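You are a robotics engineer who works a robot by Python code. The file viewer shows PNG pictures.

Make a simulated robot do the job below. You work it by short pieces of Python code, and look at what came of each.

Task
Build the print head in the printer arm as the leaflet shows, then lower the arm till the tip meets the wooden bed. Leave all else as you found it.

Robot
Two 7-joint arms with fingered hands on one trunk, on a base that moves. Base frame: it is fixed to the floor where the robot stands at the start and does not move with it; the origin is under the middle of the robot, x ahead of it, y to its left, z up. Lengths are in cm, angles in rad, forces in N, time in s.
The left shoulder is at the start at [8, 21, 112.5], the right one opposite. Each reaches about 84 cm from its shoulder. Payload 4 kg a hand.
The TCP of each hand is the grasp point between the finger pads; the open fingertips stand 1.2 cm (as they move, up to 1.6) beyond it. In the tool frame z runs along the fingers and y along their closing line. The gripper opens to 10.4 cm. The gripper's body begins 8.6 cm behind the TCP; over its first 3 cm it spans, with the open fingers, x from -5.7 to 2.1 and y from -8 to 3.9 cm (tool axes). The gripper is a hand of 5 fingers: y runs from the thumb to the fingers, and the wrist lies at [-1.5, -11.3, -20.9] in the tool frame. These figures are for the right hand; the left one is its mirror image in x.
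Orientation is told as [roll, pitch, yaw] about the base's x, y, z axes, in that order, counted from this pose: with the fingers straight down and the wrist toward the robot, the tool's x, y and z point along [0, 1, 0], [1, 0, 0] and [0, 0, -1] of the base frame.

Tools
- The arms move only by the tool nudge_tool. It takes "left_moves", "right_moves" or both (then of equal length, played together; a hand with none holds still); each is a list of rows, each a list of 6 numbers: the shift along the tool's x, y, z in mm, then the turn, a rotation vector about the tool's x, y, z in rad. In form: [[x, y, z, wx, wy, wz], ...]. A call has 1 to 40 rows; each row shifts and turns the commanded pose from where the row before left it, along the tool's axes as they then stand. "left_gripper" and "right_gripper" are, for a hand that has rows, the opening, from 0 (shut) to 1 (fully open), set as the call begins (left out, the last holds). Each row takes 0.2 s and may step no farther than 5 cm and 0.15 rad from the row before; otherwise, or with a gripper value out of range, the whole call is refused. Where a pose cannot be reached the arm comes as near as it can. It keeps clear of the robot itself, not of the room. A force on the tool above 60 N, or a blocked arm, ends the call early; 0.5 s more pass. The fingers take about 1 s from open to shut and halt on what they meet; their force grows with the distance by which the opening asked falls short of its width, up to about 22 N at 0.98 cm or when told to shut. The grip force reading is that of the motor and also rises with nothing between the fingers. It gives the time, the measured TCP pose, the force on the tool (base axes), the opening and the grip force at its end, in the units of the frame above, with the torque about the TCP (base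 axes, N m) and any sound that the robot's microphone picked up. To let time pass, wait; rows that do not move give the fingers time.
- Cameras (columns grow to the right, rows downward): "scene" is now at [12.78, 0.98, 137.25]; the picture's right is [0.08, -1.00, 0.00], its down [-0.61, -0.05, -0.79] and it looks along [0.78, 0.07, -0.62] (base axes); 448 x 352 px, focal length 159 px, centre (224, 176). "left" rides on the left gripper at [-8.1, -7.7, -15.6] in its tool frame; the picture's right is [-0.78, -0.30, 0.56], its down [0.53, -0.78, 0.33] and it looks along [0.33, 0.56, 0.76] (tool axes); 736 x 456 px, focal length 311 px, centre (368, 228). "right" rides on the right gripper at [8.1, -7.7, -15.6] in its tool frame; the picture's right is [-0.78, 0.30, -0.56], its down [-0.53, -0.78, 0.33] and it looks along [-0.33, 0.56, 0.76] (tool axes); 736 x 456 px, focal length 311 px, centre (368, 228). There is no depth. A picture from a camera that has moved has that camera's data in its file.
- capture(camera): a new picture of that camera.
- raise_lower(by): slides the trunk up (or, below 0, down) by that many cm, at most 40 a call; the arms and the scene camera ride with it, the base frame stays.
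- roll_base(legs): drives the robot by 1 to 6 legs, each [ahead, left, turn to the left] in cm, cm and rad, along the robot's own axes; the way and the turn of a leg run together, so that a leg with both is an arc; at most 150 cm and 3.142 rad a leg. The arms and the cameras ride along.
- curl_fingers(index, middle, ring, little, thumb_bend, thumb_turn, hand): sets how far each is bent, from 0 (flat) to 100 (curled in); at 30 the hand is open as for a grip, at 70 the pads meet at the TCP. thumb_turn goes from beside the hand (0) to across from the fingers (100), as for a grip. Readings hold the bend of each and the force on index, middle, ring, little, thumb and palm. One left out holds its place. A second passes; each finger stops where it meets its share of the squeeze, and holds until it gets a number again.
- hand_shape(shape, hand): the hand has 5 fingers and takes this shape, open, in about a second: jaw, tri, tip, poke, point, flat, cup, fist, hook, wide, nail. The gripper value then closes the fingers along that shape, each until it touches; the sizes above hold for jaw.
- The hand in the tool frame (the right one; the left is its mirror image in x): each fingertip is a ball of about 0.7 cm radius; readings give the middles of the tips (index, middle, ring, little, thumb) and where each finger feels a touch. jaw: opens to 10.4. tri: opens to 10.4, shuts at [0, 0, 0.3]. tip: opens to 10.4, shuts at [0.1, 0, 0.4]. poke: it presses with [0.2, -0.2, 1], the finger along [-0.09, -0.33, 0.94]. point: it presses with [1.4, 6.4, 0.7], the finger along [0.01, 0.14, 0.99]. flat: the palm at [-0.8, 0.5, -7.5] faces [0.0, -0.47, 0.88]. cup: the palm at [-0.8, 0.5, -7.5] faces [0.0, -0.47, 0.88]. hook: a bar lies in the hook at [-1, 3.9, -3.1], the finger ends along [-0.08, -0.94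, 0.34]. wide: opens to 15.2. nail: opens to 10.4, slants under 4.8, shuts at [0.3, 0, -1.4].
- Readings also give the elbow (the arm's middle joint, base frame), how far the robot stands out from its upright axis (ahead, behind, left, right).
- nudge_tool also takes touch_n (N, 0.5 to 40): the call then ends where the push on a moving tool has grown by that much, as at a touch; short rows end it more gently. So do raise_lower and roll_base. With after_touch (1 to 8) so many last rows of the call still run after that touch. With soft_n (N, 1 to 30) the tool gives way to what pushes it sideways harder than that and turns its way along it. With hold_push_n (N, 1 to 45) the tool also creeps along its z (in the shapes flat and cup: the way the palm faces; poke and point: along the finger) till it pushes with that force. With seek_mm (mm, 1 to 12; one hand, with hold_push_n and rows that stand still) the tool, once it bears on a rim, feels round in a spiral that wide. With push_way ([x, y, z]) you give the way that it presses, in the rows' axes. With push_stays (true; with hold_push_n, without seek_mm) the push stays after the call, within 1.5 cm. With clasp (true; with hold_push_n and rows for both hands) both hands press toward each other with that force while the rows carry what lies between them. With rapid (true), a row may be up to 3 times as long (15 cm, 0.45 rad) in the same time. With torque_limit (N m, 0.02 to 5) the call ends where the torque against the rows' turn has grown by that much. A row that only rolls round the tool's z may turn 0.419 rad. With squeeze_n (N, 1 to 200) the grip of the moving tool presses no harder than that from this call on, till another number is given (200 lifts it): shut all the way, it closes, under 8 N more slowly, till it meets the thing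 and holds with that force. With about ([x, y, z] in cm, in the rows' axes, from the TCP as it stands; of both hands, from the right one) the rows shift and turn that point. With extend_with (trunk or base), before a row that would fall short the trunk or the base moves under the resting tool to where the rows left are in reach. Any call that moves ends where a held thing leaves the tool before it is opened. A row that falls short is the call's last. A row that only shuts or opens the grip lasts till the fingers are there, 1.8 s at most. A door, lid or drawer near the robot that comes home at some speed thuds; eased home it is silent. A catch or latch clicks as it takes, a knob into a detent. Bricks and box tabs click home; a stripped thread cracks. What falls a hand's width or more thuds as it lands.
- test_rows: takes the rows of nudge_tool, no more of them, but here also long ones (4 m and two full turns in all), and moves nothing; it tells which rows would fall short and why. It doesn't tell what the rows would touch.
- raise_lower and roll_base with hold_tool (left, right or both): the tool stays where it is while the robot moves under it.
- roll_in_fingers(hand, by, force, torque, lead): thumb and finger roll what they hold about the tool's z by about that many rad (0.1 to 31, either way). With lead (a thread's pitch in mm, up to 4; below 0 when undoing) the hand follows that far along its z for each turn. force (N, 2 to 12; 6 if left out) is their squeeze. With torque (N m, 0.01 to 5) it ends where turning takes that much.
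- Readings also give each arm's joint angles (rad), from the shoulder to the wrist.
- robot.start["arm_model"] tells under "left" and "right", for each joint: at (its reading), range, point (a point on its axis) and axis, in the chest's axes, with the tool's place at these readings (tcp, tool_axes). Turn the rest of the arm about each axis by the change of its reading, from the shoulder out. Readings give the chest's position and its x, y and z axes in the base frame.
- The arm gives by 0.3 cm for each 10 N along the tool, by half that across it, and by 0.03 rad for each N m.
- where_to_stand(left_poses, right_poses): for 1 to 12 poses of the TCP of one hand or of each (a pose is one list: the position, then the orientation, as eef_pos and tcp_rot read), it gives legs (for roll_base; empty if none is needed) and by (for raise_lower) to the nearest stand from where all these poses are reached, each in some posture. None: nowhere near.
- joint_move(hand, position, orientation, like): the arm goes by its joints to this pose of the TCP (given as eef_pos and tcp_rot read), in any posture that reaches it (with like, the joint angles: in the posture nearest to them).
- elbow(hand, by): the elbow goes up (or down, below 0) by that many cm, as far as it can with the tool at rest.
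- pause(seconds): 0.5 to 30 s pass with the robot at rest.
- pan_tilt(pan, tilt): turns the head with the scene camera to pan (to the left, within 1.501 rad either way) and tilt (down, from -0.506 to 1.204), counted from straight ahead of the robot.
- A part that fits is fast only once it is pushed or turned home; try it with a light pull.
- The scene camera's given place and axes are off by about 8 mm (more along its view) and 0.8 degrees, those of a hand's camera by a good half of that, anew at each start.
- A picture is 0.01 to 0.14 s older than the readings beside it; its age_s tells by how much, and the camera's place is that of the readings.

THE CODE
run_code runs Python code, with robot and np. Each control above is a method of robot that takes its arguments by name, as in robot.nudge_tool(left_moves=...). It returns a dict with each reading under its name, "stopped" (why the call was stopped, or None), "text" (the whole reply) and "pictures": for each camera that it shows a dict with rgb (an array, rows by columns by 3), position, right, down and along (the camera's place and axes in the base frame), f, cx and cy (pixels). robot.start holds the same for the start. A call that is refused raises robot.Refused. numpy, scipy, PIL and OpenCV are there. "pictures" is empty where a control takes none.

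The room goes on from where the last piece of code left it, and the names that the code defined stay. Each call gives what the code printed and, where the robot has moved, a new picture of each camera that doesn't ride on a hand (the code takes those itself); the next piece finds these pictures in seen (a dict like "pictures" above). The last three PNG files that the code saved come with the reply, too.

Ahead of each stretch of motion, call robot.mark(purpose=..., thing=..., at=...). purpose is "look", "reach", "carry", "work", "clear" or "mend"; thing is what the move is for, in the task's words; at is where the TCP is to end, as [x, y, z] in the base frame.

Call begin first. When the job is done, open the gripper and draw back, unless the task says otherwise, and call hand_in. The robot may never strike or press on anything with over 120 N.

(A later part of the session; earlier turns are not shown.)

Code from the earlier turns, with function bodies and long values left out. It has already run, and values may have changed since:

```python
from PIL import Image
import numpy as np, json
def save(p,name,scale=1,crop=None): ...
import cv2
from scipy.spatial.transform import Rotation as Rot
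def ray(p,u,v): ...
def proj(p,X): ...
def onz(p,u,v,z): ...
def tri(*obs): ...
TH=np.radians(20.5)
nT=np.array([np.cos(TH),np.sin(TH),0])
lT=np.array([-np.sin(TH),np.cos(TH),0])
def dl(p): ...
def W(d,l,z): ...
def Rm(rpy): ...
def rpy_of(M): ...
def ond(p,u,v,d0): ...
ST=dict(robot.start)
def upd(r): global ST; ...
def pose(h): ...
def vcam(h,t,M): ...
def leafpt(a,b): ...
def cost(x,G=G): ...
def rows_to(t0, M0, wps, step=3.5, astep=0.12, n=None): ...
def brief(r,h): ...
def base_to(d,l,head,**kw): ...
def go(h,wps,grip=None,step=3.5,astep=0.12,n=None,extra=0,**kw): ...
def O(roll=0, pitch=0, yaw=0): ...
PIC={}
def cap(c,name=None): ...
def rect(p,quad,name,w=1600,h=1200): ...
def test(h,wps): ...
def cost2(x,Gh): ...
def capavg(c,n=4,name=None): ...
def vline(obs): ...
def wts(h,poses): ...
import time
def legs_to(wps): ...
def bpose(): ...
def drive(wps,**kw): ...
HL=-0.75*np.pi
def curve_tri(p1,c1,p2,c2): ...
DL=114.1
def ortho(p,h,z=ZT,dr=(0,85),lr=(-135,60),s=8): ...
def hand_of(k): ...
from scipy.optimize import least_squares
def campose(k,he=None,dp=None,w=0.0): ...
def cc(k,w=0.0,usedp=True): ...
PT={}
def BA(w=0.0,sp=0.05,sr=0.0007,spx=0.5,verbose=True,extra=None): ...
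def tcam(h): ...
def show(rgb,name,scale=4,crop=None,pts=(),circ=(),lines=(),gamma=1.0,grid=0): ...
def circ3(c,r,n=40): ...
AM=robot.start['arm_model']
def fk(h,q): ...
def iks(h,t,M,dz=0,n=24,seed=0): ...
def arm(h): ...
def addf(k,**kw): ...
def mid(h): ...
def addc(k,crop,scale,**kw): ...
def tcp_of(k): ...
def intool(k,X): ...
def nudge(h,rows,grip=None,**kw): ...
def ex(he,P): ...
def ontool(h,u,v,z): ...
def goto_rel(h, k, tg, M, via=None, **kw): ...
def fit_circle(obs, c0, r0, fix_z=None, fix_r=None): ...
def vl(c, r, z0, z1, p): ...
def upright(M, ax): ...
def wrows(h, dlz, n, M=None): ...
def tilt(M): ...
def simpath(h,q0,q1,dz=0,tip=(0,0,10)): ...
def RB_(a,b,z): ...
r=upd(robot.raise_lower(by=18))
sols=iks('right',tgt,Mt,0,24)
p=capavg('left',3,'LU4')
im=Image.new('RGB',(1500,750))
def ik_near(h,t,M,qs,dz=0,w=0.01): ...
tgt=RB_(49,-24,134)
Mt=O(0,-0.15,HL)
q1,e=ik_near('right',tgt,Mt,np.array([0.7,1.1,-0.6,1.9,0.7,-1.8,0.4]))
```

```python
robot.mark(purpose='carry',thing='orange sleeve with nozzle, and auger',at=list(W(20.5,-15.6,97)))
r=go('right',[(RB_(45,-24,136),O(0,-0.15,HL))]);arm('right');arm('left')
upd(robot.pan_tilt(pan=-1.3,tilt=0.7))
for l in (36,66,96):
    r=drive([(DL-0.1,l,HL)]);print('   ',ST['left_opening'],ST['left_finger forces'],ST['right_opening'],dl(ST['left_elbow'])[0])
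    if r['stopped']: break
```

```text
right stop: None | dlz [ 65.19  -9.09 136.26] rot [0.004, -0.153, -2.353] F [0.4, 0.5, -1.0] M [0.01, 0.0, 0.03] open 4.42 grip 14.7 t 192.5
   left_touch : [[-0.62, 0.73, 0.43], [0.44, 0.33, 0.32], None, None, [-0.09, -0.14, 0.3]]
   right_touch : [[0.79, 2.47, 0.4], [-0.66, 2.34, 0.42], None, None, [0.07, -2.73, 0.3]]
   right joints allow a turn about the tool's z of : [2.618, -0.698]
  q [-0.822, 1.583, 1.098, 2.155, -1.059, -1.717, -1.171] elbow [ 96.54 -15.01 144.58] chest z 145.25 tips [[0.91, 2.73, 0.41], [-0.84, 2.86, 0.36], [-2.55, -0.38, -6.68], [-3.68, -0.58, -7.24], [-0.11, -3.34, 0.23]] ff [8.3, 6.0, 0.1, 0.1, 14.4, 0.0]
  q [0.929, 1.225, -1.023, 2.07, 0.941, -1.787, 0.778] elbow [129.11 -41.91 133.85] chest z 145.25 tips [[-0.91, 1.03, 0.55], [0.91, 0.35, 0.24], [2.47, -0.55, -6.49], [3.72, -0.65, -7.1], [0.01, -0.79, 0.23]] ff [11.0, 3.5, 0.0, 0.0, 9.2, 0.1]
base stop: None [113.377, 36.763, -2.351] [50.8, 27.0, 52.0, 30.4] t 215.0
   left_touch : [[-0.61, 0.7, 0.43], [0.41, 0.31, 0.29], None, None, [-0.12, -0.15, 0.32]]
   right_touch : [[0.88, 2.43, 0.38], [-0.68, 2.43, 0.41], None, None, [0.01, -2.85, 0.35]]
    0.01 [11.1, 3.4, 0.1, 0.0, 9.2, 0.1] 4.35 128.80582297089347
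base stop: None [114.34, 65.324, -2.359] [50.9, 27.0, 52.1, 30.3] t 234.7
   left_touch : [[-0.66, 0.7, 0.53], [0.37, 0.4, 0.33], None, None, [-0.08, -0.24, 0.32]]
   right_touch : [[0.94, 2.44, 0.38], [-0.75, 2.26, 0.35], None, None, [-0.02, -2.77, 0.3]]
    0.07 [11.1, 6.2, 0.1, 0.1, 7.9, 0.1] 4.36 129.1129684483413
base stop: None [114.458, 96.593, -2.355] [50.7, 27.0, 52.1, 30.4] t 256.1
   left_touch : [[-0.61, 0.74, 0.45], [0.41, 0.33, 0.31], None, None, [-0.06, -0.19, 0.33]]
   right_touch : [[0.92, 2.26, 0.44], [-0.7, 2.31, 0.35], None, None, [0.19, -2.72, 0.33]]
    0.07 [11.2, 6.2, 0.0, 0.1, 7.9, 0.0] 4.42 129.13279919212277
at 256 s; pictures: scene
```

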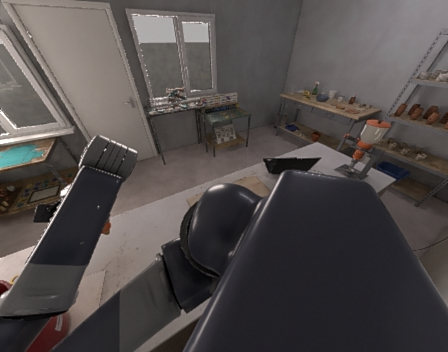

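```python
print(r['text'])
t,M,pts=fk('left',ST['left_joint angles']);print([dl(p).round(1).tolist() for p in pts])
t,M,pts=fk('right',ST['right_joint angles']);print([dl(p).round(1).tolist() for p in pts])
p=cap('left');save(p,'l.png',2)
```

```text
time_s: 256.1
left_eef_pos: [118.68, 96.91, 131.0]
left_tcp_rot: [-0.001, -0.001, -2.001]
left_force: [0.1, -0.3, -0.7]
left_moment: [-0.03, 0.01, -0.01]
left_opening: 0.07
left_finger_force: 12.4
left_shape: tri
left_bend: [66.0, 71.0, 100.0, 100.0, 69.0, 100.0]
left_finger forces: [11.2, 6.2, 0.0, 0.1, 7.9, 0.0]
left_fingertips: [[-0.91, 1.03, 0.55], [0.91, 0.35, 0.24], [2.47, -0.55, -6.49], [3.72, -0.65, -7.1], [0.01, -0.79, 0.23]]
left_touch: [[-0.61, 0.74, 0.45], [0.41, 0.33, 0.31], -, -, [-0.06, -0.19, 0.33]]
left_joint angles: [0.927, 1.225, -1.023, 2.072, 0.941, -1.789, 0.78]
left_elbow: [148.98, 107.9, 134.04]
right_eef_pos: [77.97, 116.71, 136.29]
right_tcp_rot: [0.003, -0.153, -1.998]
right_force: [0.3, 0.0, -2.0]
right_moment: [-0.03, 0.0, 0.02]
right_opening: 4.42
right_finger_force: 15.1
right_shape: tri
right_bend: [54.0, 55.0, 100.0, 100.0, 53.0, 100.0]
right_finger forces: [8.8, 5.6, 0.0, 0.0, 14.6, 0.0]
right_fingertips: [[0.88, 2.75, 0.46], [-0.86, 2.73, 0.35], [-2.55, -0.38, -6.68], [-3.68, -0.58, -7.24], [0.04, -3.34, 0.27]]
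right_touch: [[0.92, 2.26, 0.44], [-0.7, 2.31, 0.35], -, -, [0.19, -2.72, 0.33]]
right_joint angles: [-0.822, 1.583, 1.096, 2.157, -1.061, -1.719, -1.173]
right_elbow: [109.15, 121.81, 144.48]
trunk travel left (down, up): [-82.7, 1.3]
robot x, y, heading: [118.53, 147.44, -1.997]
stands out: [50.7, 27.0, 52.1, 30.4]
chest position: [118.42, 147.16, 145.2]
chest axes: [[-0.4163, -0.9092, -0.0022], [0.9092, -0.4163, -0.0004], [-0.0005, -0.0022, 1.0]]
head pan, tilt: [-1.3, 0.7]
[[123.5, 76.2, 152.2], [123.5, 76.2, 145.2], [124.7, 67.8, 142.2], [129.1, 48.8, 134.1], [122.1, 52.5, 139.9], [106.2, 56.4, 152.0], [103.2, 53.4, 146.4]]
[[93.9, 105.9, 152.2], [93.9, 105.9, 145.2], [94.2, 96.9, 145.3], [96.7, 76.0, 144.7], [90.3, 82.8, 147.7], [74.8, 93.6, 155.3], [71.3, 90.1, 150.5]]
at 256 s; pictures: l.png
```

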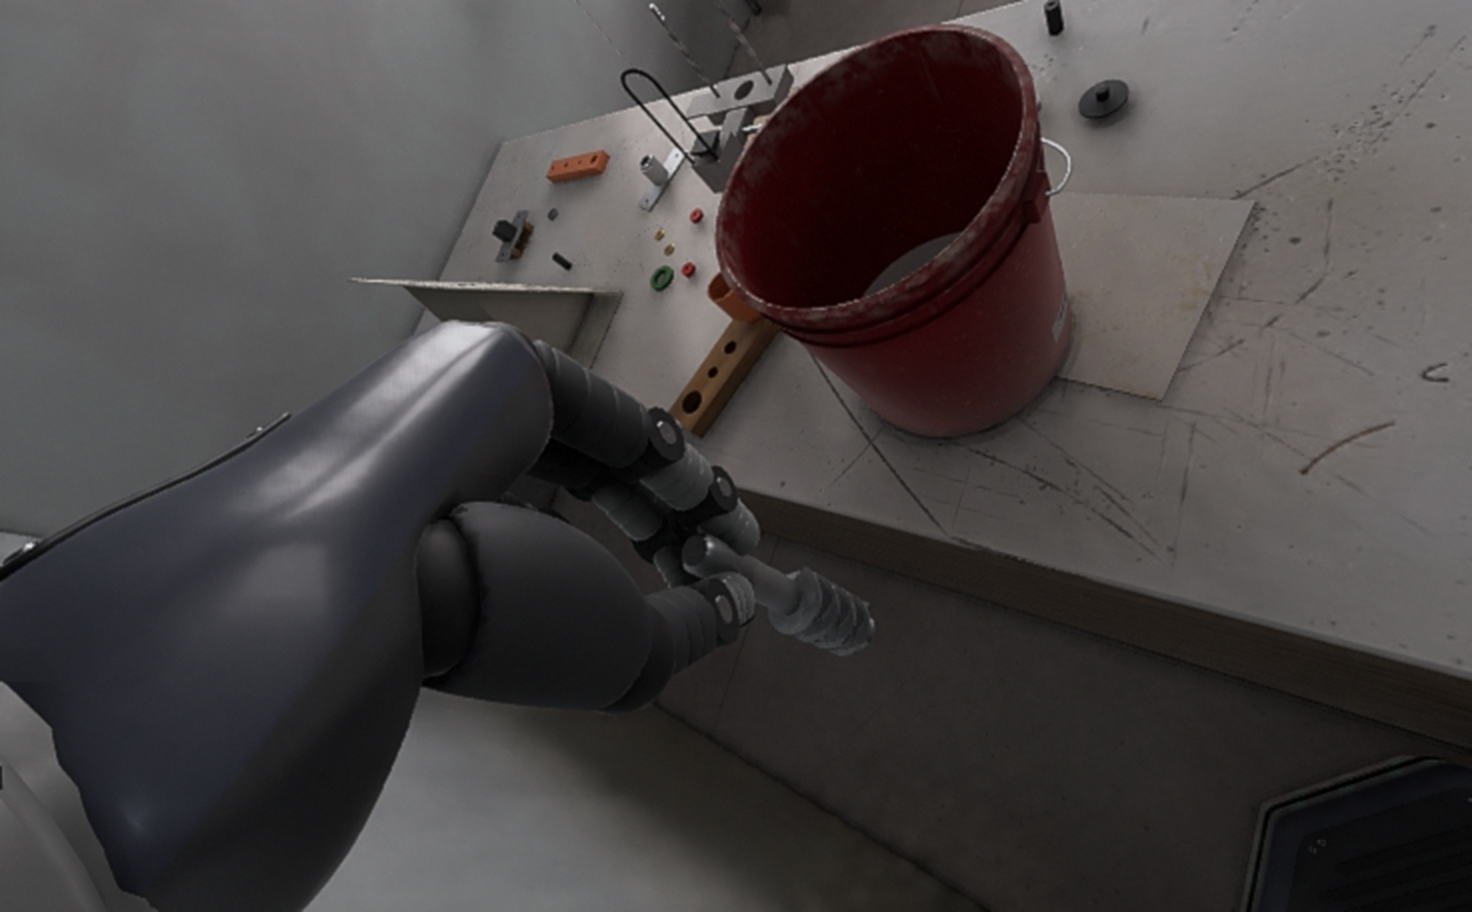

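```python
p=capavg('right',2,'RT1')
im=Image.new('RGB',(1500,750))
im.paste(show(PIC['RN8']['rgb'],None,5,(290,210,440,360),gamma=0.7),(0,0));im.paste(show(p['rgb'],None,5,(290,210,440,360),gamma=0.7),(750,0));im.save('a.png')
t,M=pose('right')
wp=[(t+lT*8-nT*3,O(0,-0.1,-np.pi))]
r=test('right',wp)
if 'every row' in r['text']:
    r=go('right',wp);arm('right')
    t0=time.time();r=drive([(DL-0.1,126,HL)]);print(time.time()-t0)
```

```text
every row is in reach
right fingertips at the last pose, as now bent (base frame): [[70.1, 121.2, 136.1], [69.4, 122.9, 136.1], [72.4, 125.8, 142.8], [72.2, 127.0, 143.3], [75.4, 124.1, 135.6]]
right stop: None | dlz [ 62.6   89.87 136.31] rot [-0.002, -0.1, -3.142] F [0.4, 0.1, -2.7] M [-0.01, -0.01, -0.03] open 4.3 grip 14.9 t 258.2
   left_touch : [[-0.66, 0.71, 0.54], [0.38, 0.38, 0.41], None, None, [-0.05, -0.11, 0.3]]
   right_touch : [[0.79, 2.36, 0.43], [-0.68, 2.37, 0.43], None, None, [-0.02, -2.85, 0.3]]
   right joints allow a turn about the tool's z of : [2.269, -1.571]
  q [-0.815, 1.454, 0.962, 2.136, -1.438, -1.489, -0.475] elbow [ 96.52  76.48 140.18] chest z 145.05 tips [[0.95, 2.8, 0.4], [-0.86, 2.73, 0.35], [-2.55, -0.38, -6.68], [-3.68, -0.58, -7.24], [-0.05, -3.35, 0.32]] ff [7.8, 6.6, 0.0, 0.0, 13.9, 0.1]
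base stop: None [114.13, 126.182, -2.35] [50.5, 27.0, 52.0, 37.5] t 260.8
   left_touch : [[-0.66, 0.68, 0.54], [0.32, 0.36, 0.23], None, None, [-0.14, -0.21, 0.36]]
   right_touch : [[0.87, 2.42, 0.4], [-0.71, 2.26, 0.45], None, None, [-0.07, -2.8, 0.27]]
3.4700872898101807
at 261 s; pictures: scene, a.png
```

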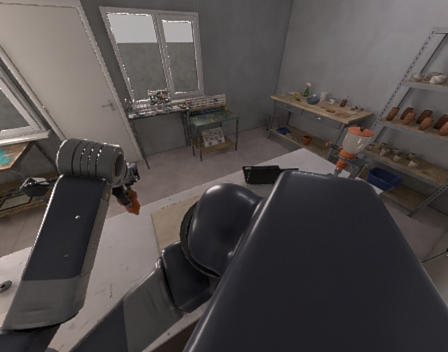

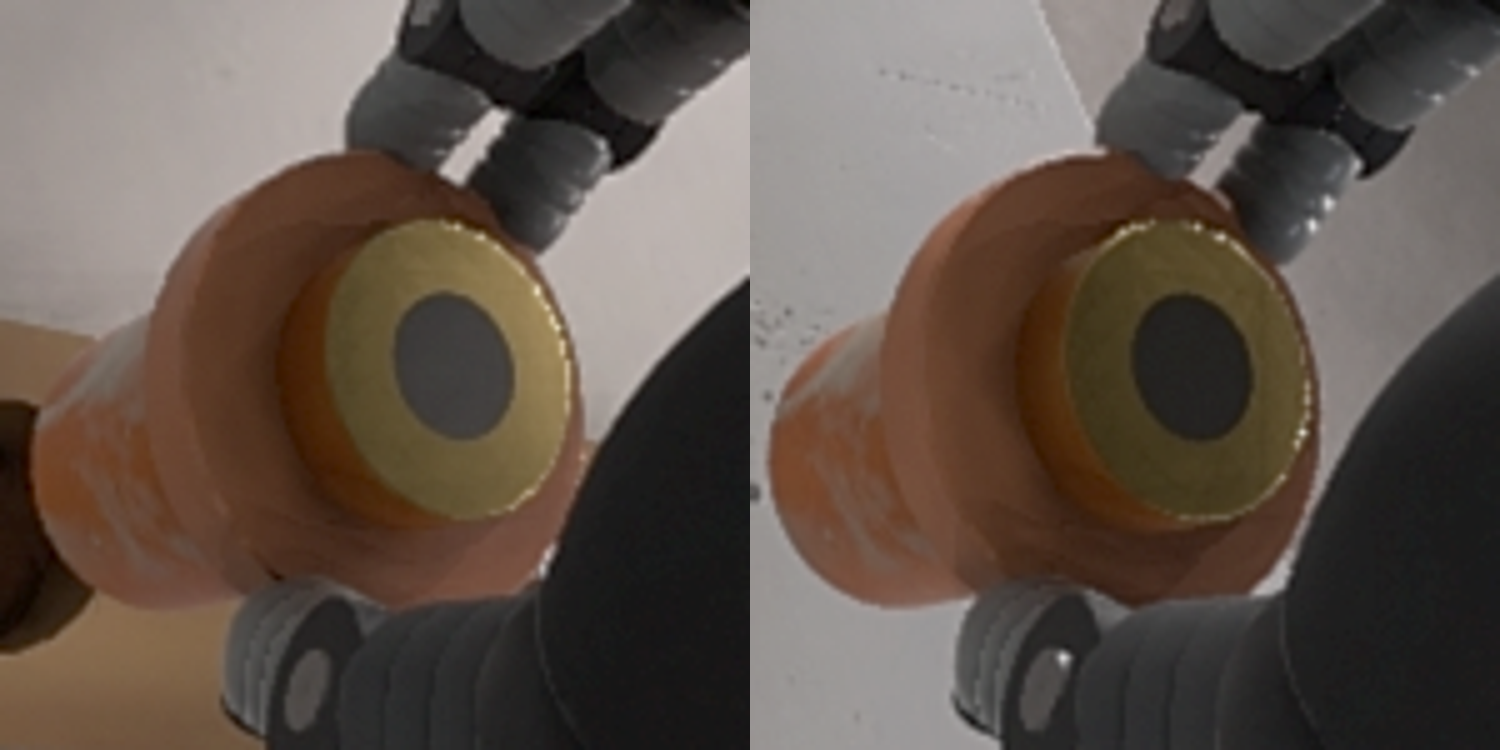

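```python
def dark_center(rgb,u,v,r=16):
    g=np.asarray(rgb).astype(float);sub=g[int(v)-r:int(v)+r+1,int(u)-r:int(u)+r+1]
    sat=(sub[...,0]-sub[...,2])/(sub.sum(2)+1)
    m=(sat<0.07).astype(np.uint8);n,lab=cv2.connectedComponents(m);k=lab[r,r];yy,xx=np.nonzero(lab==k)
    return np.array([xx.mean()+0.5+int(u)-r,yy.mean()+0.5+int(v)-r]),len(xx)
def track():
    p=cap('right');print('   t',ST['time_s'],'nozzle',dark_center(p['rgb'],379,283,18),ST['right_finger_force'],ST['left_opening']);return p
print(dark_center(PIC['RN8']['rgb'],379,283,18),dark_center(PIC['RT1']['rgb'],379,283,18))
track()
for l in (156,186,216):
    r=drive([(DL,l,HL)]);track()
    if r['stopped']: break
```

```text
(array([380.61, 283.4 ]), 428) (array([378.51, 284.21]), 331)
   t 260.8 nozzle (array([380.27, 284.1 ]), 403) 15.4 0.07
base stop: None [113.615, 156.043, -2.355] [50.5, 27.0, 52.0, 37.5] t 263.7
   left_touch : [[-0.59, 0.74, 0.52], [0.42, 0.44, 0.31], None, None, [-0.18, -0.21, 0.38]]
   right_touch : [[0.82, 2.27, 0.46], [-0.68, 2.28, 0.31], None, None, [-0.01, -2.75, 0.31]]
   t 263.7 nozzle (array([379.4 , 283.88]), 381) 15.0 0.07
base stop: None [113.766, 185.773, -2.357] [50.5, 27.0, 52.0, 37.5] t 266.4
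   left_touch : [[-0.6, 0.7, 0.47], [0.46, 0.37, 0.32], None, None, [-0.09, -0.12, 0.31]]
   right_touch : [[0.75, 2.36, 0.43], [-0.69, 2.33, 0.28], None, None, [0.05, -2.79, 0.25]]
   t 266.4 nozzle (array([379.68, 283.58]), 370) 14.7 0.07
base stop: None [114.233, 216.548, -2.353] [50.4, 27.0, 52.0, 37.6] t 269.2
   left_touch : [[-0.59, 0.73, 0.45], [0.4, 0.44, 0.28], None, None, [-0.1, -0.16, 0.23]]
   right_touch : [[0.88, 2.4, 0.35], [-0.72, 2.34, 0.49], None, None, [0.01, -2.78, 0.28]]
   t 269.2 nozzle (array([379.49, 283.17]), 365) 15.1 0.07
at 269 s; pictures: scene
```

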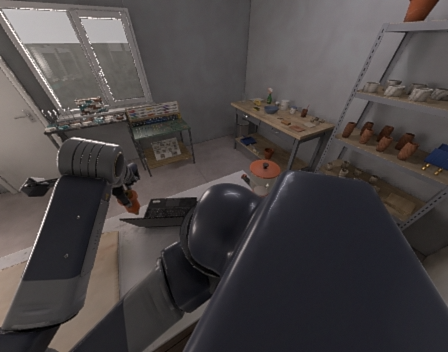

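```python
def drive(wps,**kw):
    r=upd(robot.roll_base(legs=legs_to(wps),**kw))
    print('base stop:',r['stopped'],np.round(bpose(),3).tolist(),r['stands out'],'t',r['time_s'],r.get('sound',''))
    return r
def brief(r,h):
    print(h,'stop:',(r.get('stopped') or '')[:70],'| dlz',dl(r[h+'_eef_pos']),'rot',np.round(np.array(r[h+'_tcp_rot'])-[0,0,TH],3).tolist(),'F',r[h+'_force'],'M',r[h+'_moment'],'open',r[h+'_opening'],'grip',r[h+'_finger_force'],'t',r['time_s'])
    o='left' if h=='right' else 'right'
    for k in r:
        if k not in robot.start and k not in ('pictures','text') and not k.startswith((o,'stopped in')) and 'joints allow' not in k: print('  ',k,':',r[k])
for l in (246,276,300,336):
    r=drive([(DL,l,HL)])
    if r['stopped']: break
track()
if not r['stopped']:
    wp=[(RB_(46,-14,136),O(0,-0.2,-np.pi/2))]
    r=test('right',wp)
```

```text
base stop: None [114.245, 245.732, -2.352] [50.4, 27.0, 52.0, 37.5] t 272.1 
base stop: None [113.57, 276.081, -2.355] [50.4, 27.0, 52.0, 37.5] t 274.8 
base stop: None [114.531, 300.009, -2.344] [50.3, 27.0, 51.9, 37.6] t 277.1 
base stop: None [114.759, 336.255, -2.356] [50.4, 27.0, 52.0, 37.5] t 280.1 
   t 280.1 nozzle (array([379.93, 284.04]), 408) 15.1 0.07
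every row is in reach
right fingertips at the last pose, as now bent (base frame): [[4.9, 333.5, 136.3], [3.2, 332.9, 136.2], [0.2, 336.5, 142.4], [-1.1, 336.4, 142.9], [1.9, 338.7, 135.1]]
at 280 s; pictures: scene
```

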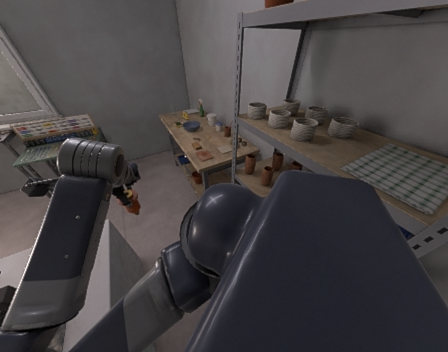

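```python
r=go('right',wp,astep=0.14);arm('right')
r=drive([(30,334,HL)])
if not r['stopped']: r=drive([(-46,334,HL)])
track()
upd(robot.pan_tilt(pan=0.7,tilt=0.6))
```

```text
right stop:  | dlz [ 72.47 313.27 135.92] rot [0.004, -0.199, -1.567] F [0.4, -1.1, -1.8] M [0.02, -0.02, 0.01] open 4.39 grip 14.9 t 283.6
   right_touch : [[0.91, 2.23, 0.32], [-0.63, 2.28, 0.34], None, None, [0.04, -2.69, 0.36]]
  q [-0.848, 1.749, 1.304, 1.972, -0.99, -1.981, -1.702] elbow [ 97.66 316.22 149.58] chest z 144.9 tips [[0.93, 2.8, 0.27], [-0.94, 2.67, 0.47], [-2.55, -0.38, -6.68], [-3.68, -0.58, -7.24], [-0.15, -3.29, 0.3]] ff [8.3, 5.7, 0.1, 0.1, 14.3, 0.1]
base stop: None [30.019, 334.532, -2.351] [51.2, 27.0, 51.9, 31.5] t 287.9 
base stop: None [-42.717, 334.503, -2.387] [51.1, 27.0, 52.1, 31.3] t 292.5 
   t 292.5 nozzle (array([378.98, 283.35]), 434) 15.2 0.07
at 295 s; pictures: scene
```

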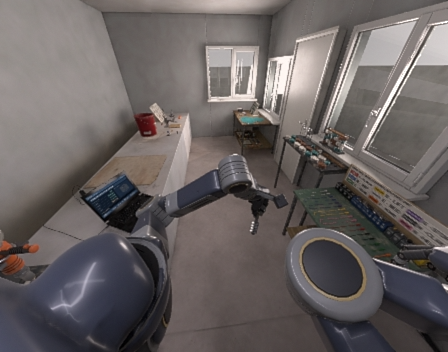

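```python
r=go('right',[(RB_(44,-26,135),O(0,-0.1,-np.pi))],astep=0.14)
for l in (215,95,-18):
    r=drive([(-46,l,HL)])
    if r['stopped']: break
track();print(ST['left_finger forces'])
```

```text
right stop:  | dlz [-92.66 323.48 134.81] rot [0.002, -0.104, -3.14] F [0.2, -0.2, -1.6] M [-0.05, -0.03, 0.01] open 4.33 grip 15.5 t 298.3
   right_touch : [[0.96, 2.35, 0.44], [-0.65, 2.34, 0.43], None, None, [0.03, -2.79, 0.31]]
base stop: None [-45.646, 216.677, -2.362] [50.4, 27.0, 52.0, 32.1] t 304.4 
base stop: None [-48.646, 94.095, -2.397] [50.4, 27.0, 52.0, 32.1] t 310.8 
base stop: None [-45.171, -18.94, -2.333] [50.5, 27.0, 52.2, 31.9] t 316.5 
   t 316.5 nozzle (array([384.58, 284.5 ]), 25) 15.3 0.07
[11.1, 6.5, 0.0, 0.1, 7.9, 0.1]
at 317 s; pictures: scene
```

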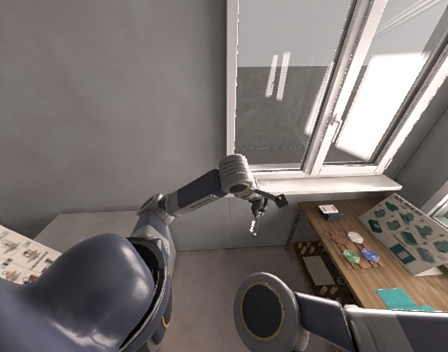

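```python
r=drive([(-45.2,-18.9,0.3)])
upd(robot.pan_tilt(pan=-0.25,tilt=0.95))
p=capavg('right',2,'RP0');save(p,'r.png',2)
p=capavg('left',2,'LP0');save(p,'l.png',2)
for h in ('right','left'): print(dl(ST[h+'_eef_pos']),np.array(ST[h+'_tcp_rot'])-[0,0,TH]);arm(h)
```

```text
base stop: None [-45.339, -18.76, 0.25] [50.6, 27.0, 52.1, 31.9] t 323.5 
[  3.52 -33.74 134.78] [ 0.   -0.1  -0.51]
  q [-1.051, 1.466, 1.061, 2.093, -1.531, -1.342, -0.269] elbow [-25.98  -8.12 140.48] chest z 144.65 tips [[0.89, 2.77, 0.34], [-0.83, 2.71, 0.4], [-2.55, -0.38, -6.68], [-3.68, -0.58, -7.24], [0.05, -3.16, 0.35]] ff [7.4, 6.9, 0.1, 0.0, 13.9, 0.1]
[ -6.05  13.14 131.17] [-0.    0.    0.25]
  q [0.918, 1.243, -1.007, 2.066, 0.956, -1.801, 0.785] elbow [-33.55  30.11 133.96] chest z 144.65 tips [[-0.86, 0.93, 0.56], [0.91, 0.35, 0.24], [2.47, -0.55, -6.49], [3.72, -0.65, -7.1], [0.01, -0.7, 0.17]] ff [10.8, 6.4, 0.0, 0.0, 7.5, 0.0]
at 325 s; pictures: scene, r.png, l.png
```

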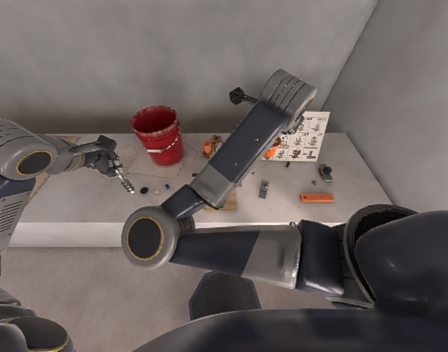

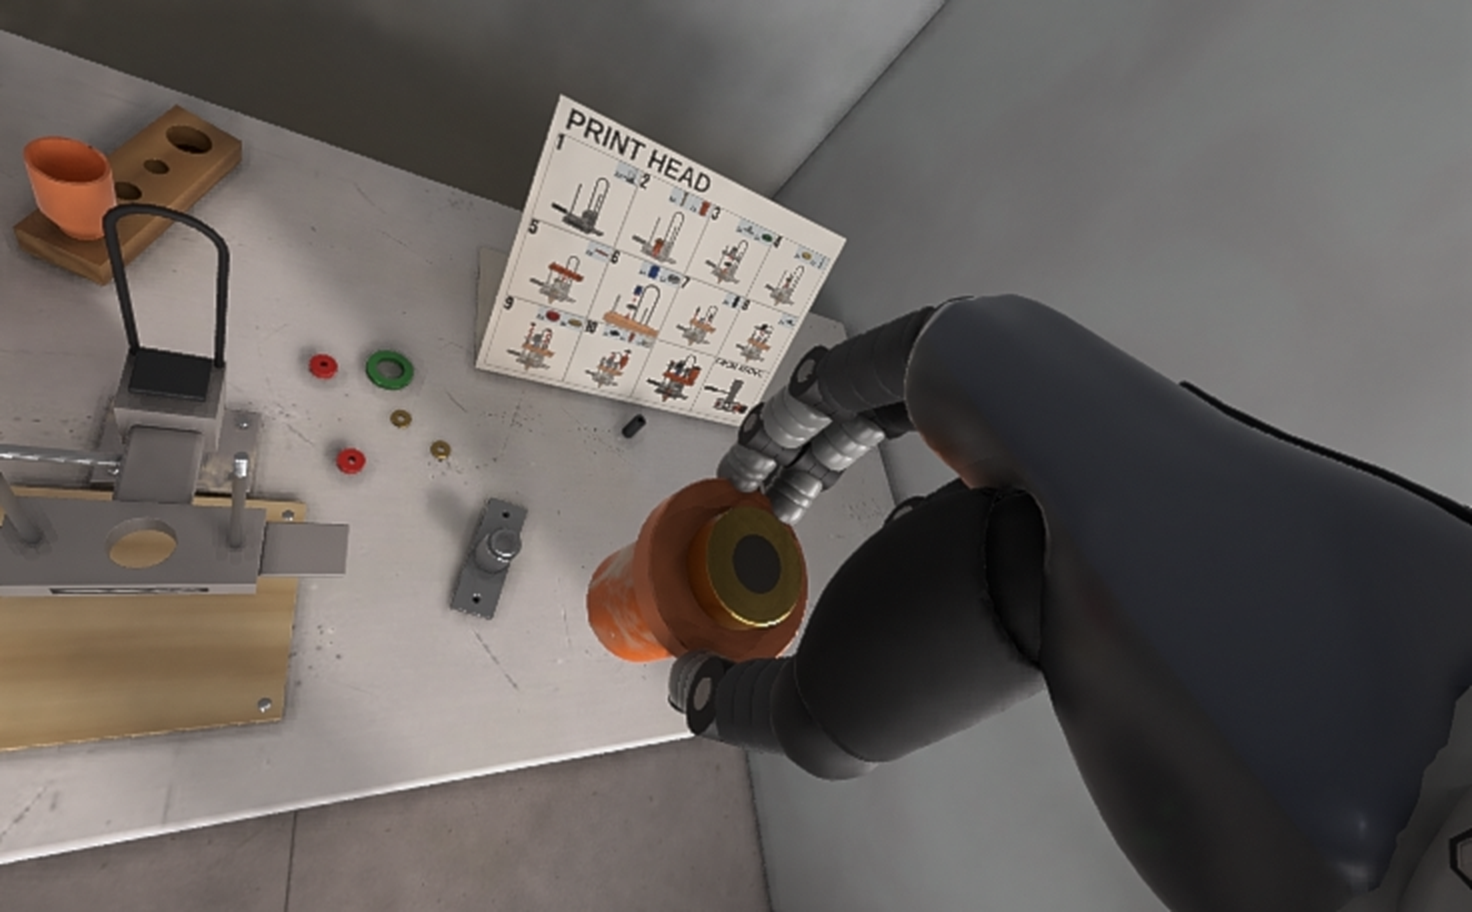

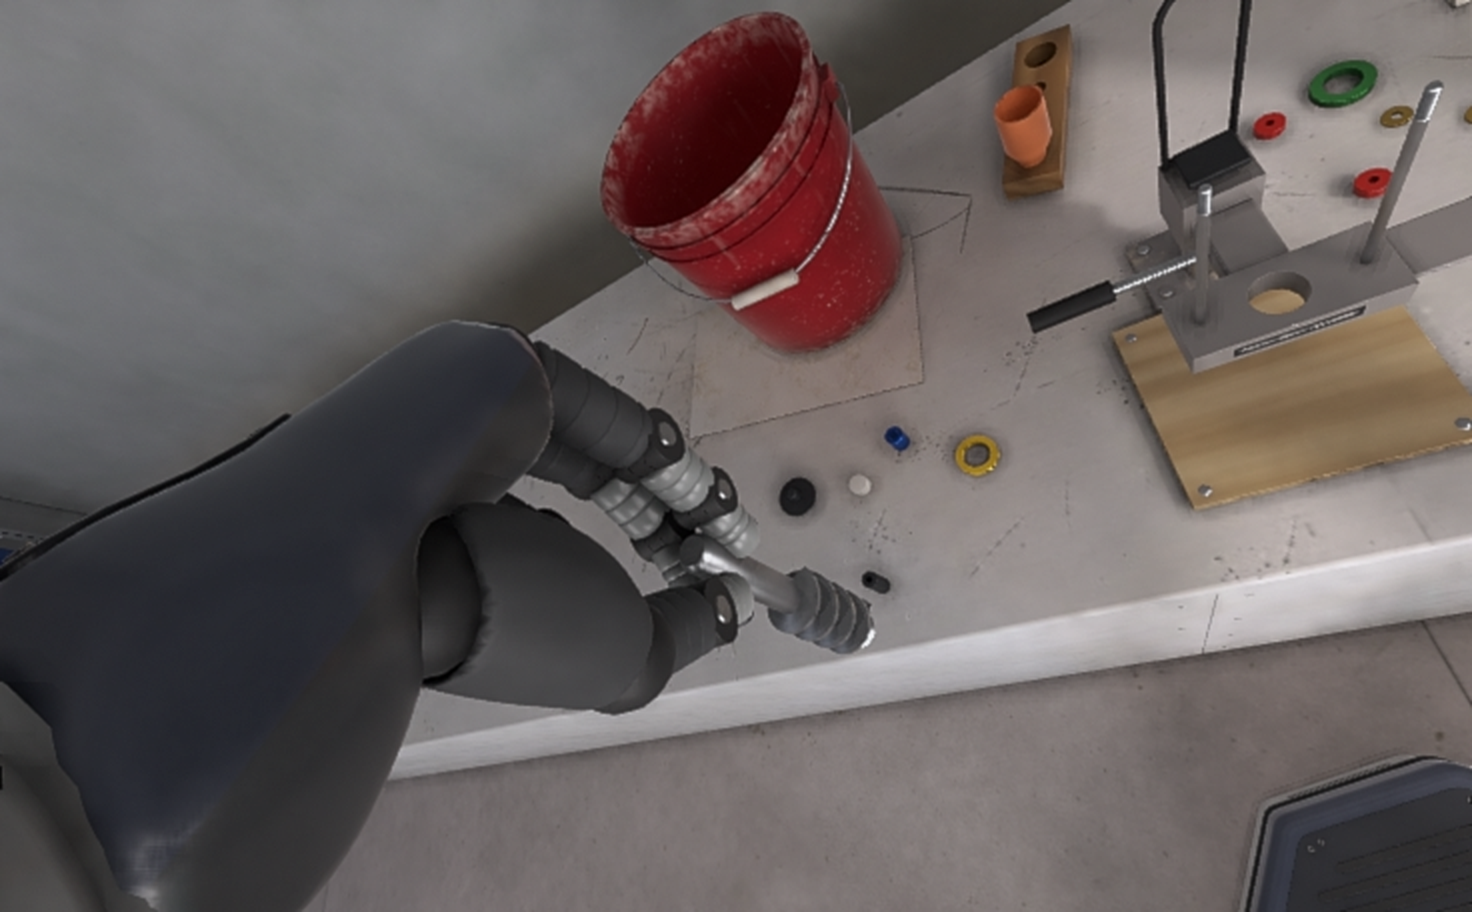

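```python
addf('RP0',red1=(324,364),red2=(352,459),g2=(390,368),w1b=(401,418),w2b=(441,450),bhF=(506,515),bhN=(477,599),btop=(505,543),lTL=(561,95),lTR=(846,241),lBL=(476,368),sp2=(639,420),cBR=(243,424),bBR=(288,515),bFR=(264,704),hop=(66,160),rtR=(241,457),rodR=(236,541),rodL=(31,538),hole=(142,542))
addf('LP0',red1=(1270,123),red2=(1374,180),g2=(1343,81),w1b=(1397,116),cBL=(1143,249),cFL=(1166,293),bBL=(1131,338),bFL=(1205,490),bFR=(1463,424),hop=(1020,103),rtR=(1437,87),rtL=(1206,189),rodL=(1200,319),rodR=(1369,260),hole=(1279,292),blue=(893,435),yel=(978,454),white=(859,483),sp1=(870,579))
addf('LA',rtL=(1140,252),hole=(1285,396),yel=(867,676))
addf('L',hole=(1145,128),yel=(901,545),white=(771,673),sp1=(866,829))
addf('R',hole=(437,131))
addf('RK2',rtR=(793,451),rtL=(833,536),white=(792,875),sp1=(865,822))
addf('RK3',rtL=(944,781))
addf('RN1',rtR=(1413,177))
BA(0.3,extra=ex)
for n in ('hole','rodL','rodR','rtL','rtR','g2','w1b','w2b','yel','blue','white','sp1','sp2','btop','bhF','bhN','bFL'): print(n,dl(PT[n]))
```

```text
cost 160.2 rms 0.35 n 262
L [0.3529, -0.1023, 0.6034, -0.0039, 0.0065, 0.004] [0.0726, 0.0604, 0.0728, 0.0008, 0.0006, 0.0007]
R [-0.1825, 0.5036, 1.3456, 0.0039, 0.0006, -0.0036] [0.0491, 0.0488, 0.065, 0.0007, 0.0006, 0.0006]
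outliers [('btop', 'RW5', [-0.4, 1.5]), ('btop', 'RG1', [0.4, -1.3]), ('lTL', 'RK2', [-1.2, -2.0]), ('rodL', 'RK2', [-1.0, 0.8]), ('rodR', 'RP0', [0.1, 1.4]), ('rtR', 'RK2', [1.8, -1.0])]
hole [ 20.45 -15.63  84.03]
rodL [20.61 -9.8  83.99]
rodR [ 20.55 -21.49  83.94]
rtL [ 20.72  -9.91 101.72]
rtR [ 20.42 -21.41 102.05]
g2 [ 48.65 -33.99  71.1 ]
w1b [ 41.93 -35.57  70.7 ]
w2b [ 38.07 -40.4   70.64]
yel [20.44 13.4  71.1 ]
blue [25.91 22.31 72.97]
white [21.71 28.86 71.31]
sp1 [ 7.94 29.03 74.51]
sp2 [ 44.82 -67.85  74.71]
btop [ 24.06 -46.43  76.38]
bhF [ 29.55 -48.24  71.  ]
bhN [ 18.55 -44.56  71.  ]
bFL [ 8.98 -6.08 71.56]
at 325 s; pictures: none, as the robot has not moved
```

```python
q0=np.array(ST['right_joint angles'])
for tgt,Mt in ((W(10,-18,96.5),O(0,0,0)),):
    for qs in ([0.3,0.7,-0.3,1.6,0.3,-1.5,0.2],[-0.3,0.7,0.2,1.6,-0.5,-1.5,0.0]):
        q1,e=ik_near('right',tgt,Mt,np.array(qs),dz=-22);print(q1,e)
        simpath('right',q0,q1,dz=-22)
```

```text
[ 0.09  0.61 -0.47  1.72 -0.1  -1.74  0.59] 5.204784239069622e-06
0.0 tcp [  3.34 -33.89 112.8 ] tip [  4.27 -34.36 102.85] rb 83.6 tilt 6 elb [-26.13  -8.13 118.55]
0.12 tcp [  7.81 -33.94 118.34] tip [ 11.02 -34.32 108.88] rb 79.3 tilt 19 elb [-22.14 -10.01 115.11]
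0.25 tcp [ 11.01 -32.59 122.88] tip [ 15.86 -32.99 114.14] rb 75.3 tilt 29 elb [-18.71 -12.78 111.81]
0.38 tcp [ 13.34 -29.85 125.23] tip [ 19.11 -30.18 117.07] rb 71.1 tilt 35 elb [-16.03 -16.24 108.7 ]
0.5 tcp [ 15.06 -26.29 124.6 ] tip [ 21.04 -26.43 116.58] rb 66.9 tilt 37 elb [-14.25 -20.17 105.83]
0.62 tcp [ 16.08 -22.76 120.76] tip [ 21.58 -22.7  112.4 ] rb 63.6 tilt 33 elb [-13.45 -24.32 103.22]
0.75 tcp [ 15.97 -20.01 114.11] tip [ 20.28 -19.87 105.09] rb 62.2 tilt 26 elb [-13.63 -28.43 100.89]
0.88 tcp [ 14.1  -18.45 105.6 ] tip [ 16.54 -18.35  95.9 ] rb 63.5 tilt 14 elb [-14.72 -32.25  98.85]
code61:2: RuntimeWarning: invalid value encountered in arccos
  def tilt(M): return np.degrees(np.arccos(-M[2,2]))
Traceback (most recent call last):
  File "code79", line 6, in <module>
    simpath('right',q0,q1,dz=-22)
    ~~~~~~~^^^^^^^^^^^^^^^^^^^^^^
  File "code61", line 10, in simpath
    print(round(s,2),'tcp',dl(t)+[0,0,dz],'tip',tp,'rb',round(np.hypot(tp[0]-59.6,tp[1]-28.3),1),'tilt',round(tilt(M)),'elb',dl(pts[3])+[0,0,dz])
                                                                                                        ~~~~~^^^^^^^^^
ValueError: cannot convert float NaN to integer
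at 325 s; pictures: none, as the robot has not moved
```

```python
def tilt(M): return np.degrees(np.arccos(np.clip(-M[2,2],-1,1)))
robot.mark(purpose='carry',thing='orange sleeve with nozzle',at=list(W(20.5,-15.63,85)))
r=go('right',[(W(6,-19,116),O(0,0,0))]);arm('right')
r=upd(robot.elbow(hand='right',by=-25));brief(r,'right');arm('right')
```

```text
right stop:  | dlz [  6.22 -18.9  115.96] rot [0.002, 0.004, -0.003] F [-0.8, -0.3, -2.6] M [0.0, 0.0, 0.01] open 4.26 grip 14.9 t 327.6
   right_touch : [[0.94, 2.36, 0.43], [-0.73, 2.26, 0.36], None, None, [0.1, -2.65, 0.29]]
  q [-1.271, 1.112, 1.532, 1.859, -0.941, -1.114, -0.321] elbow [-33.01 -10.37 131.13] chest z 144.7 tips [[0.89, 2.77, 0.34], [-1.01, 2.69, 0.41], [-2.55, -0.38, -6.68], [-3.68, -0.58, -7.24], [0.05, -3.16, 0.35]] ff [7.8, 5.6, 0.0, 0.0, 13.5, 0.0]
right stop:  | dlz [  6.22 -18.92 115.92] rot [0.0, 0.002, -0.005] F [0.5, -0.2, -1.8] M [-0.02, -0.01, 0.0] open 4.24 grip 15.2 t 329.5
   right_touch : [[0.9, 2.37, 0.38], [-0.79, 2.44, 0.39], None, None, [-0.01, -2.68, 0.32]]
   right hand out of reach, approached as far as the arm can : row 1
  q [-0.703, 0.443, 0.492, 1.859, -0.464, -1.62, 0.269] elbow [-26.68 -27.86 117.07] chest z 144.75 tips [[0.89, 2.77, 0.34], [-1.0, 2.77, 0.36], [-2.55, -0.38, -6.68], [-3.68, -0.58, -7.24], [0.05, -3.16, 0.35]] ff [7.0, 6.4, 0.0, 0.1, 13.3, 0.0]
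at 330 s; pictures: scene
```

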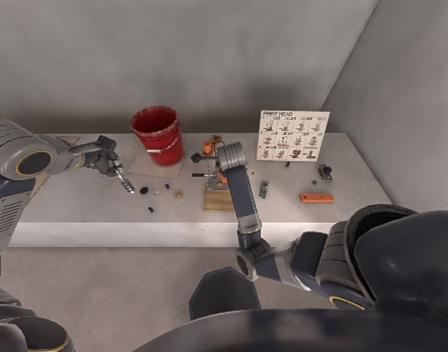

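```python
r=upd(robot.raise_lower(by=-20));brief(r,'right')
p=capavg('right',3,'RP1');save(p,'r.png',2)
p=capavg('left',2,'LP1');save(p,'l.png',2)
p=cap('scene','SP1');show(p['rgb'],'s.png',8,(160,110,300,230),gamma=0.8)
```

```text
right stop:  | dlz [  6.18 -18.92  96.12] rot [0.002, 0.001, -0.005] F [0.1, -1.2, -1.9] M [0.01, -0.01, -0.01] open 4.25 grip 15.0 t 332.7
   right_touch : [[0.91, 2.45, 0.37], [-0.65, 2.46, 0.45], None, None, [0.08, -2.71, 0.37]]
at 333 s; pictures: scene, r.png, l.png, s.png
```

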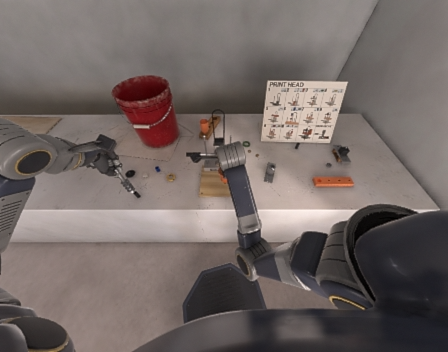

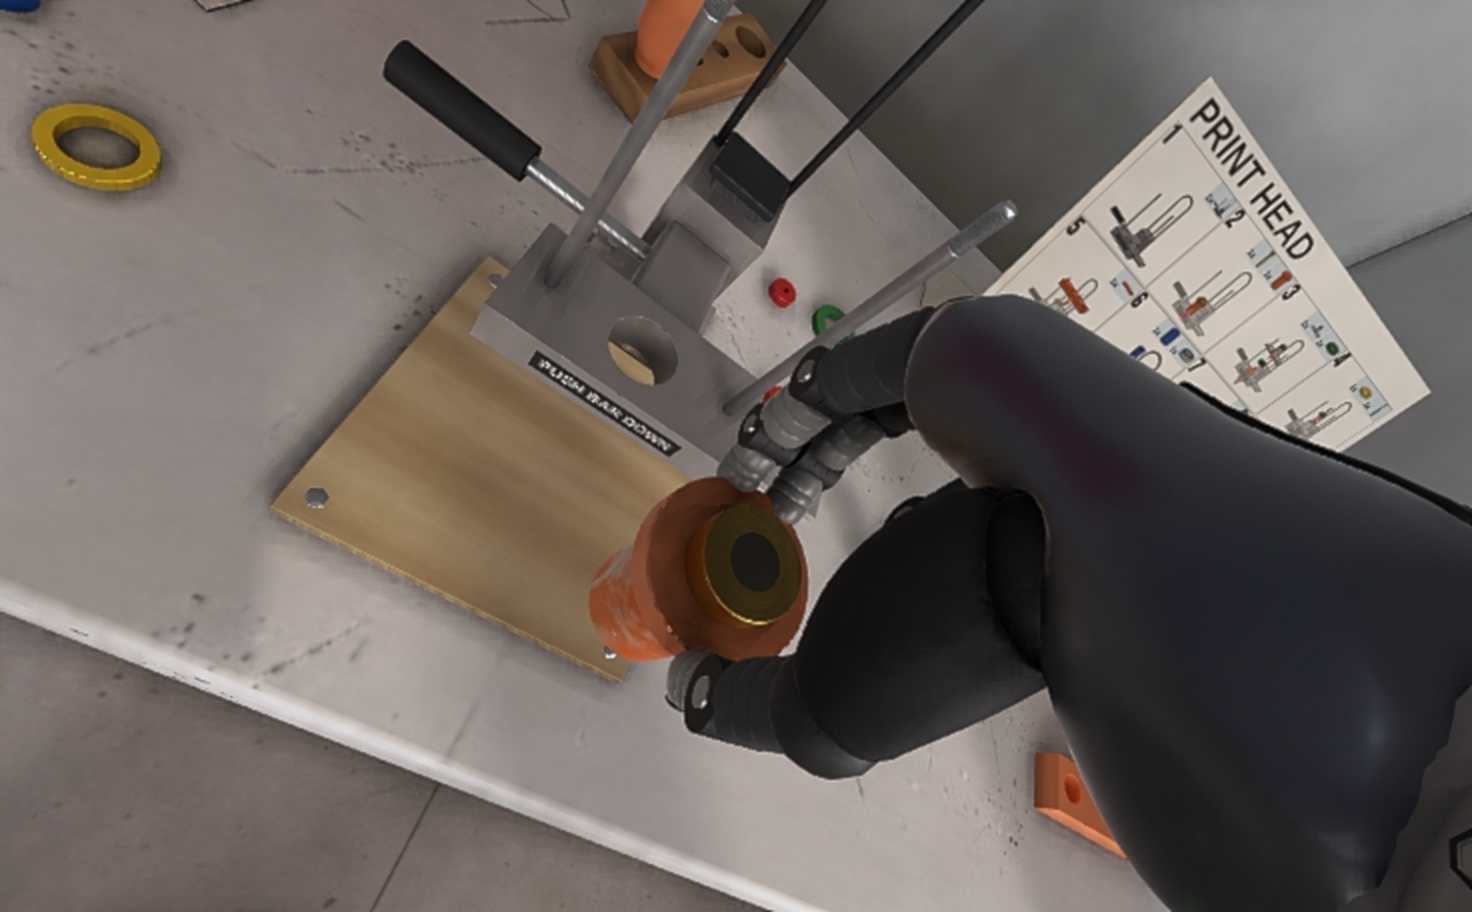

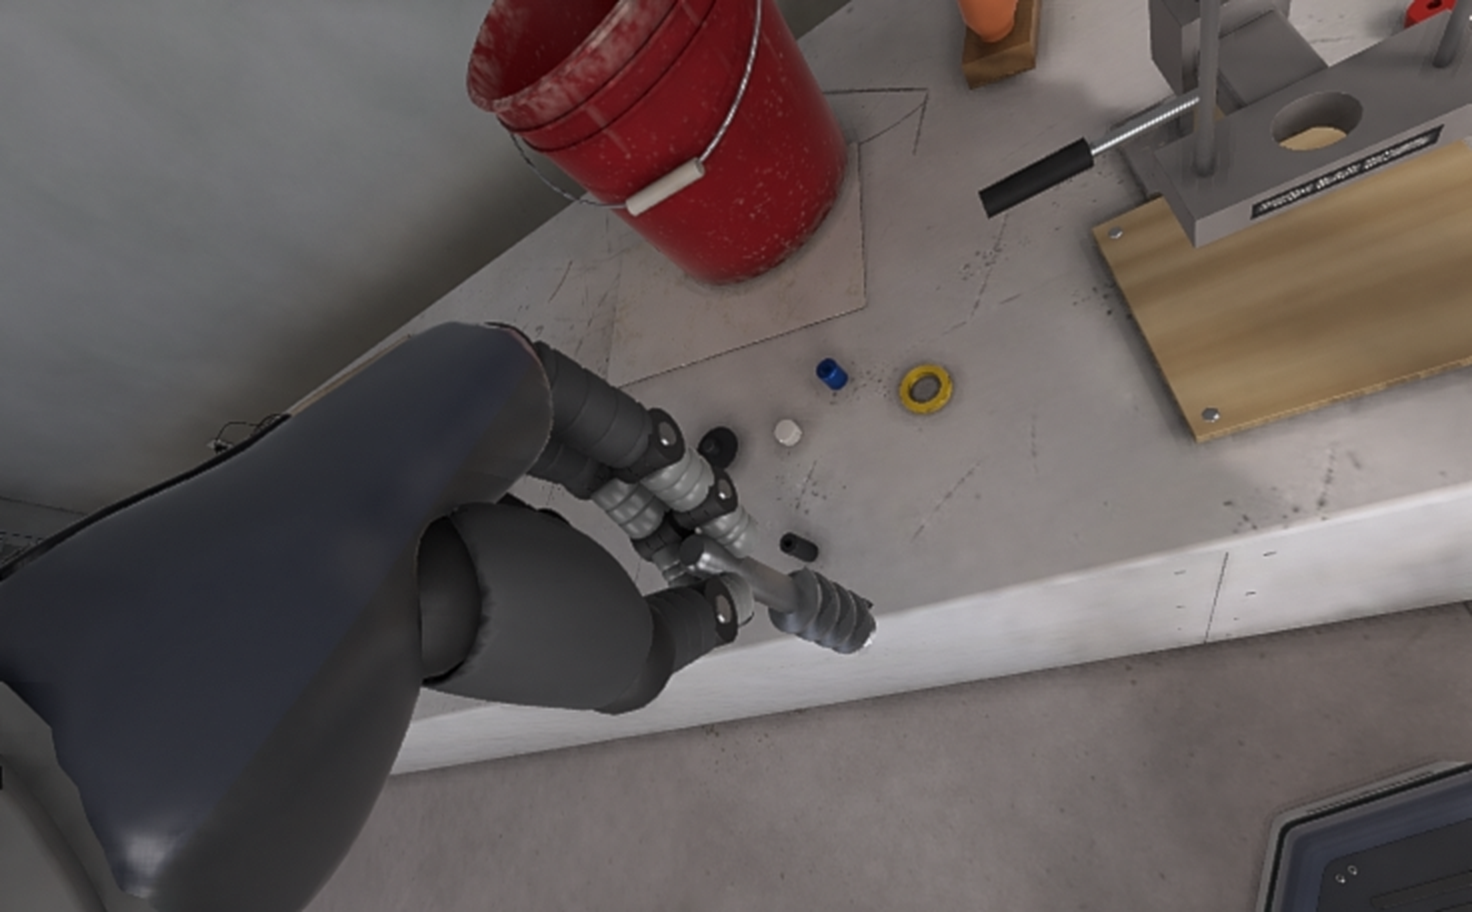

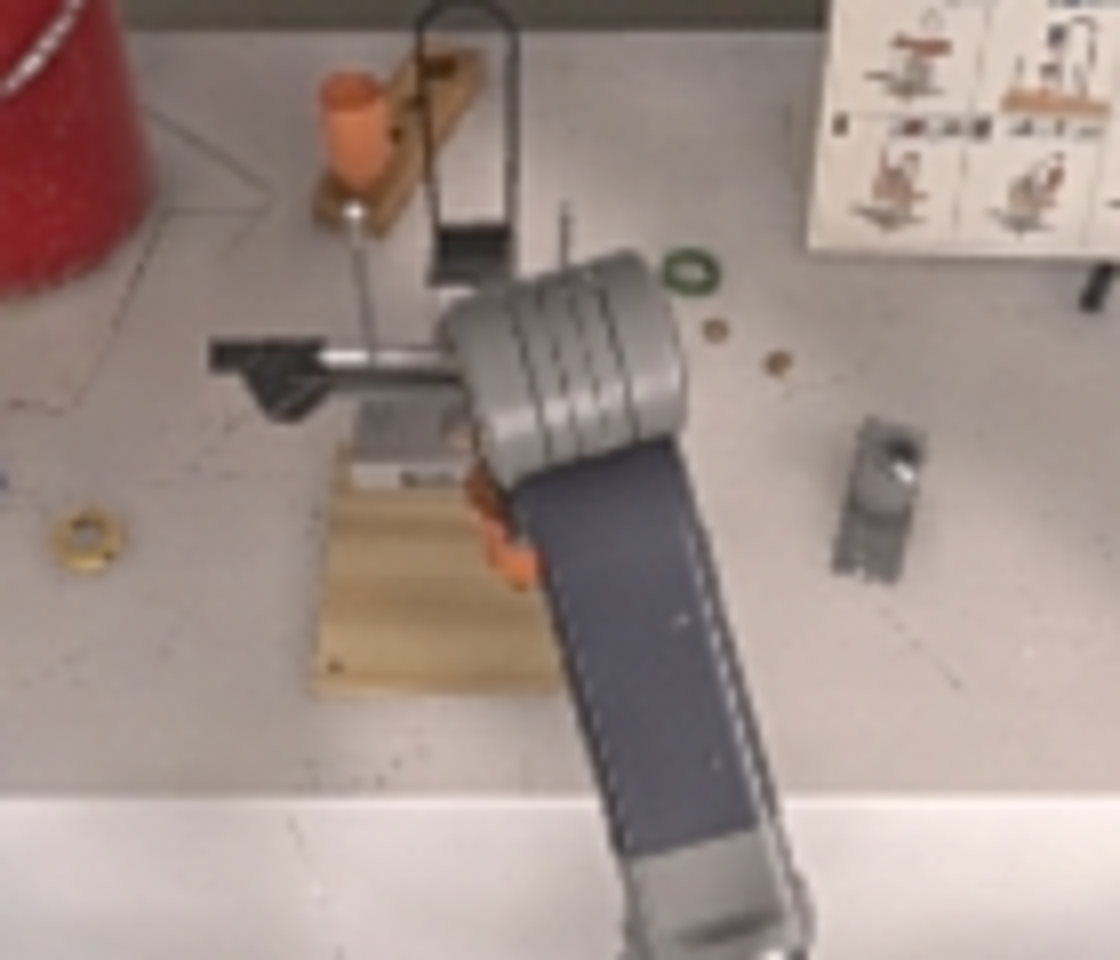

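```python
addf('RP1',hole=(643,350),rodL=(556,282),rodR=(733,408),rtR=(1011,208),bFL=(316,497),red1=(785,290),lTL=(1211,77),lTR=(1431,391),yel=(96,141))
addf('LP1',hole=(1317,121),rodL=(1204,172),rodR=(1444,63),bFL=(1211,414),bBL=(1116,233),yel=(926,387),blue=(826,369),white=(786,431),sp1=(789,543))
BA(0.3,extra=ex)
for n in ('hole','rodL','rodR','rtL','rtR'): print(n,dl(PT[n]))
p=cc('RP1',0.3);c=tcam('right')
H=PT['hole']
top=ontool('right',756/2,562/2,-1.0);print(top)
L_=[proj(p,circ3(H,2.1)),proj(p,circ3(H-[0,0,3],2.1))]+vl(PT['rodR'],0.38,84,102,p)+vl(PT['rodL'],0.38,84,102,p)
L_+=[(proj(c,circ3(top,1.55)),'cyan'),(proj(c,circ3(top+[0,0,1],2.67)),'cyan'),(proj(c,circ3(top+[0,0,2],2.67)),'cyan'),(proj(c,circ3(top+[0,0,7.8],2.0)),'cyan')]
show(p['rgb'],'a.png',6,(260,120,440,340),gamma=0.7,lines=L_)
show(p['rgb'],'b.png',8,(440,80,530,160),gamma=0.7,lines=L_,pts=[proj(p,PT['rtR'])])
```

```text
cost 182.9 rms 0.368 n 280
L [0.3596, -0.1262, 0.6082, -0.0043, 0.0067, 0.0039] [0.0714, 0.0585, 0.0702, 0.0008, 0.0006, 0.0007]
R [-0.2005, 0.5191, 1.3608, 0.004, 0.0004, -0.0037] [0.0477, 0.0473, 0.0639, 0.0006, 0.0005, 0.0006]
outliers [('btop', 'RW5', [-0.4, 1.5]), ('btop', 'RG1', [0.4, -1.3]), ('lTL', 'RK2', [-1.0, -2.0]), ('rodL', 'RK2', [-1.2, 0.8]), ('rodL', 'RP1', [-2.0, -0.8]), ('rodR', 'RP0', [0.1, 1.3]), ('rodR', 'RP1', [-1.5, 0.7]), ('rtR', 'RK2', [1.8, -0.9])]
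hole [ 20.45 -15.63  83.99]
rodL [20.63 -9.82 83.93]
rodR [ 20.57 -21.5   83.93]
rtL [ 20.74  -9.91 101.71]
rtR [ 20.45 -21.4  102.02]
[ 0.08 -0.12 -1.  ]
at 333 s; pictures: a.png, b.png
```

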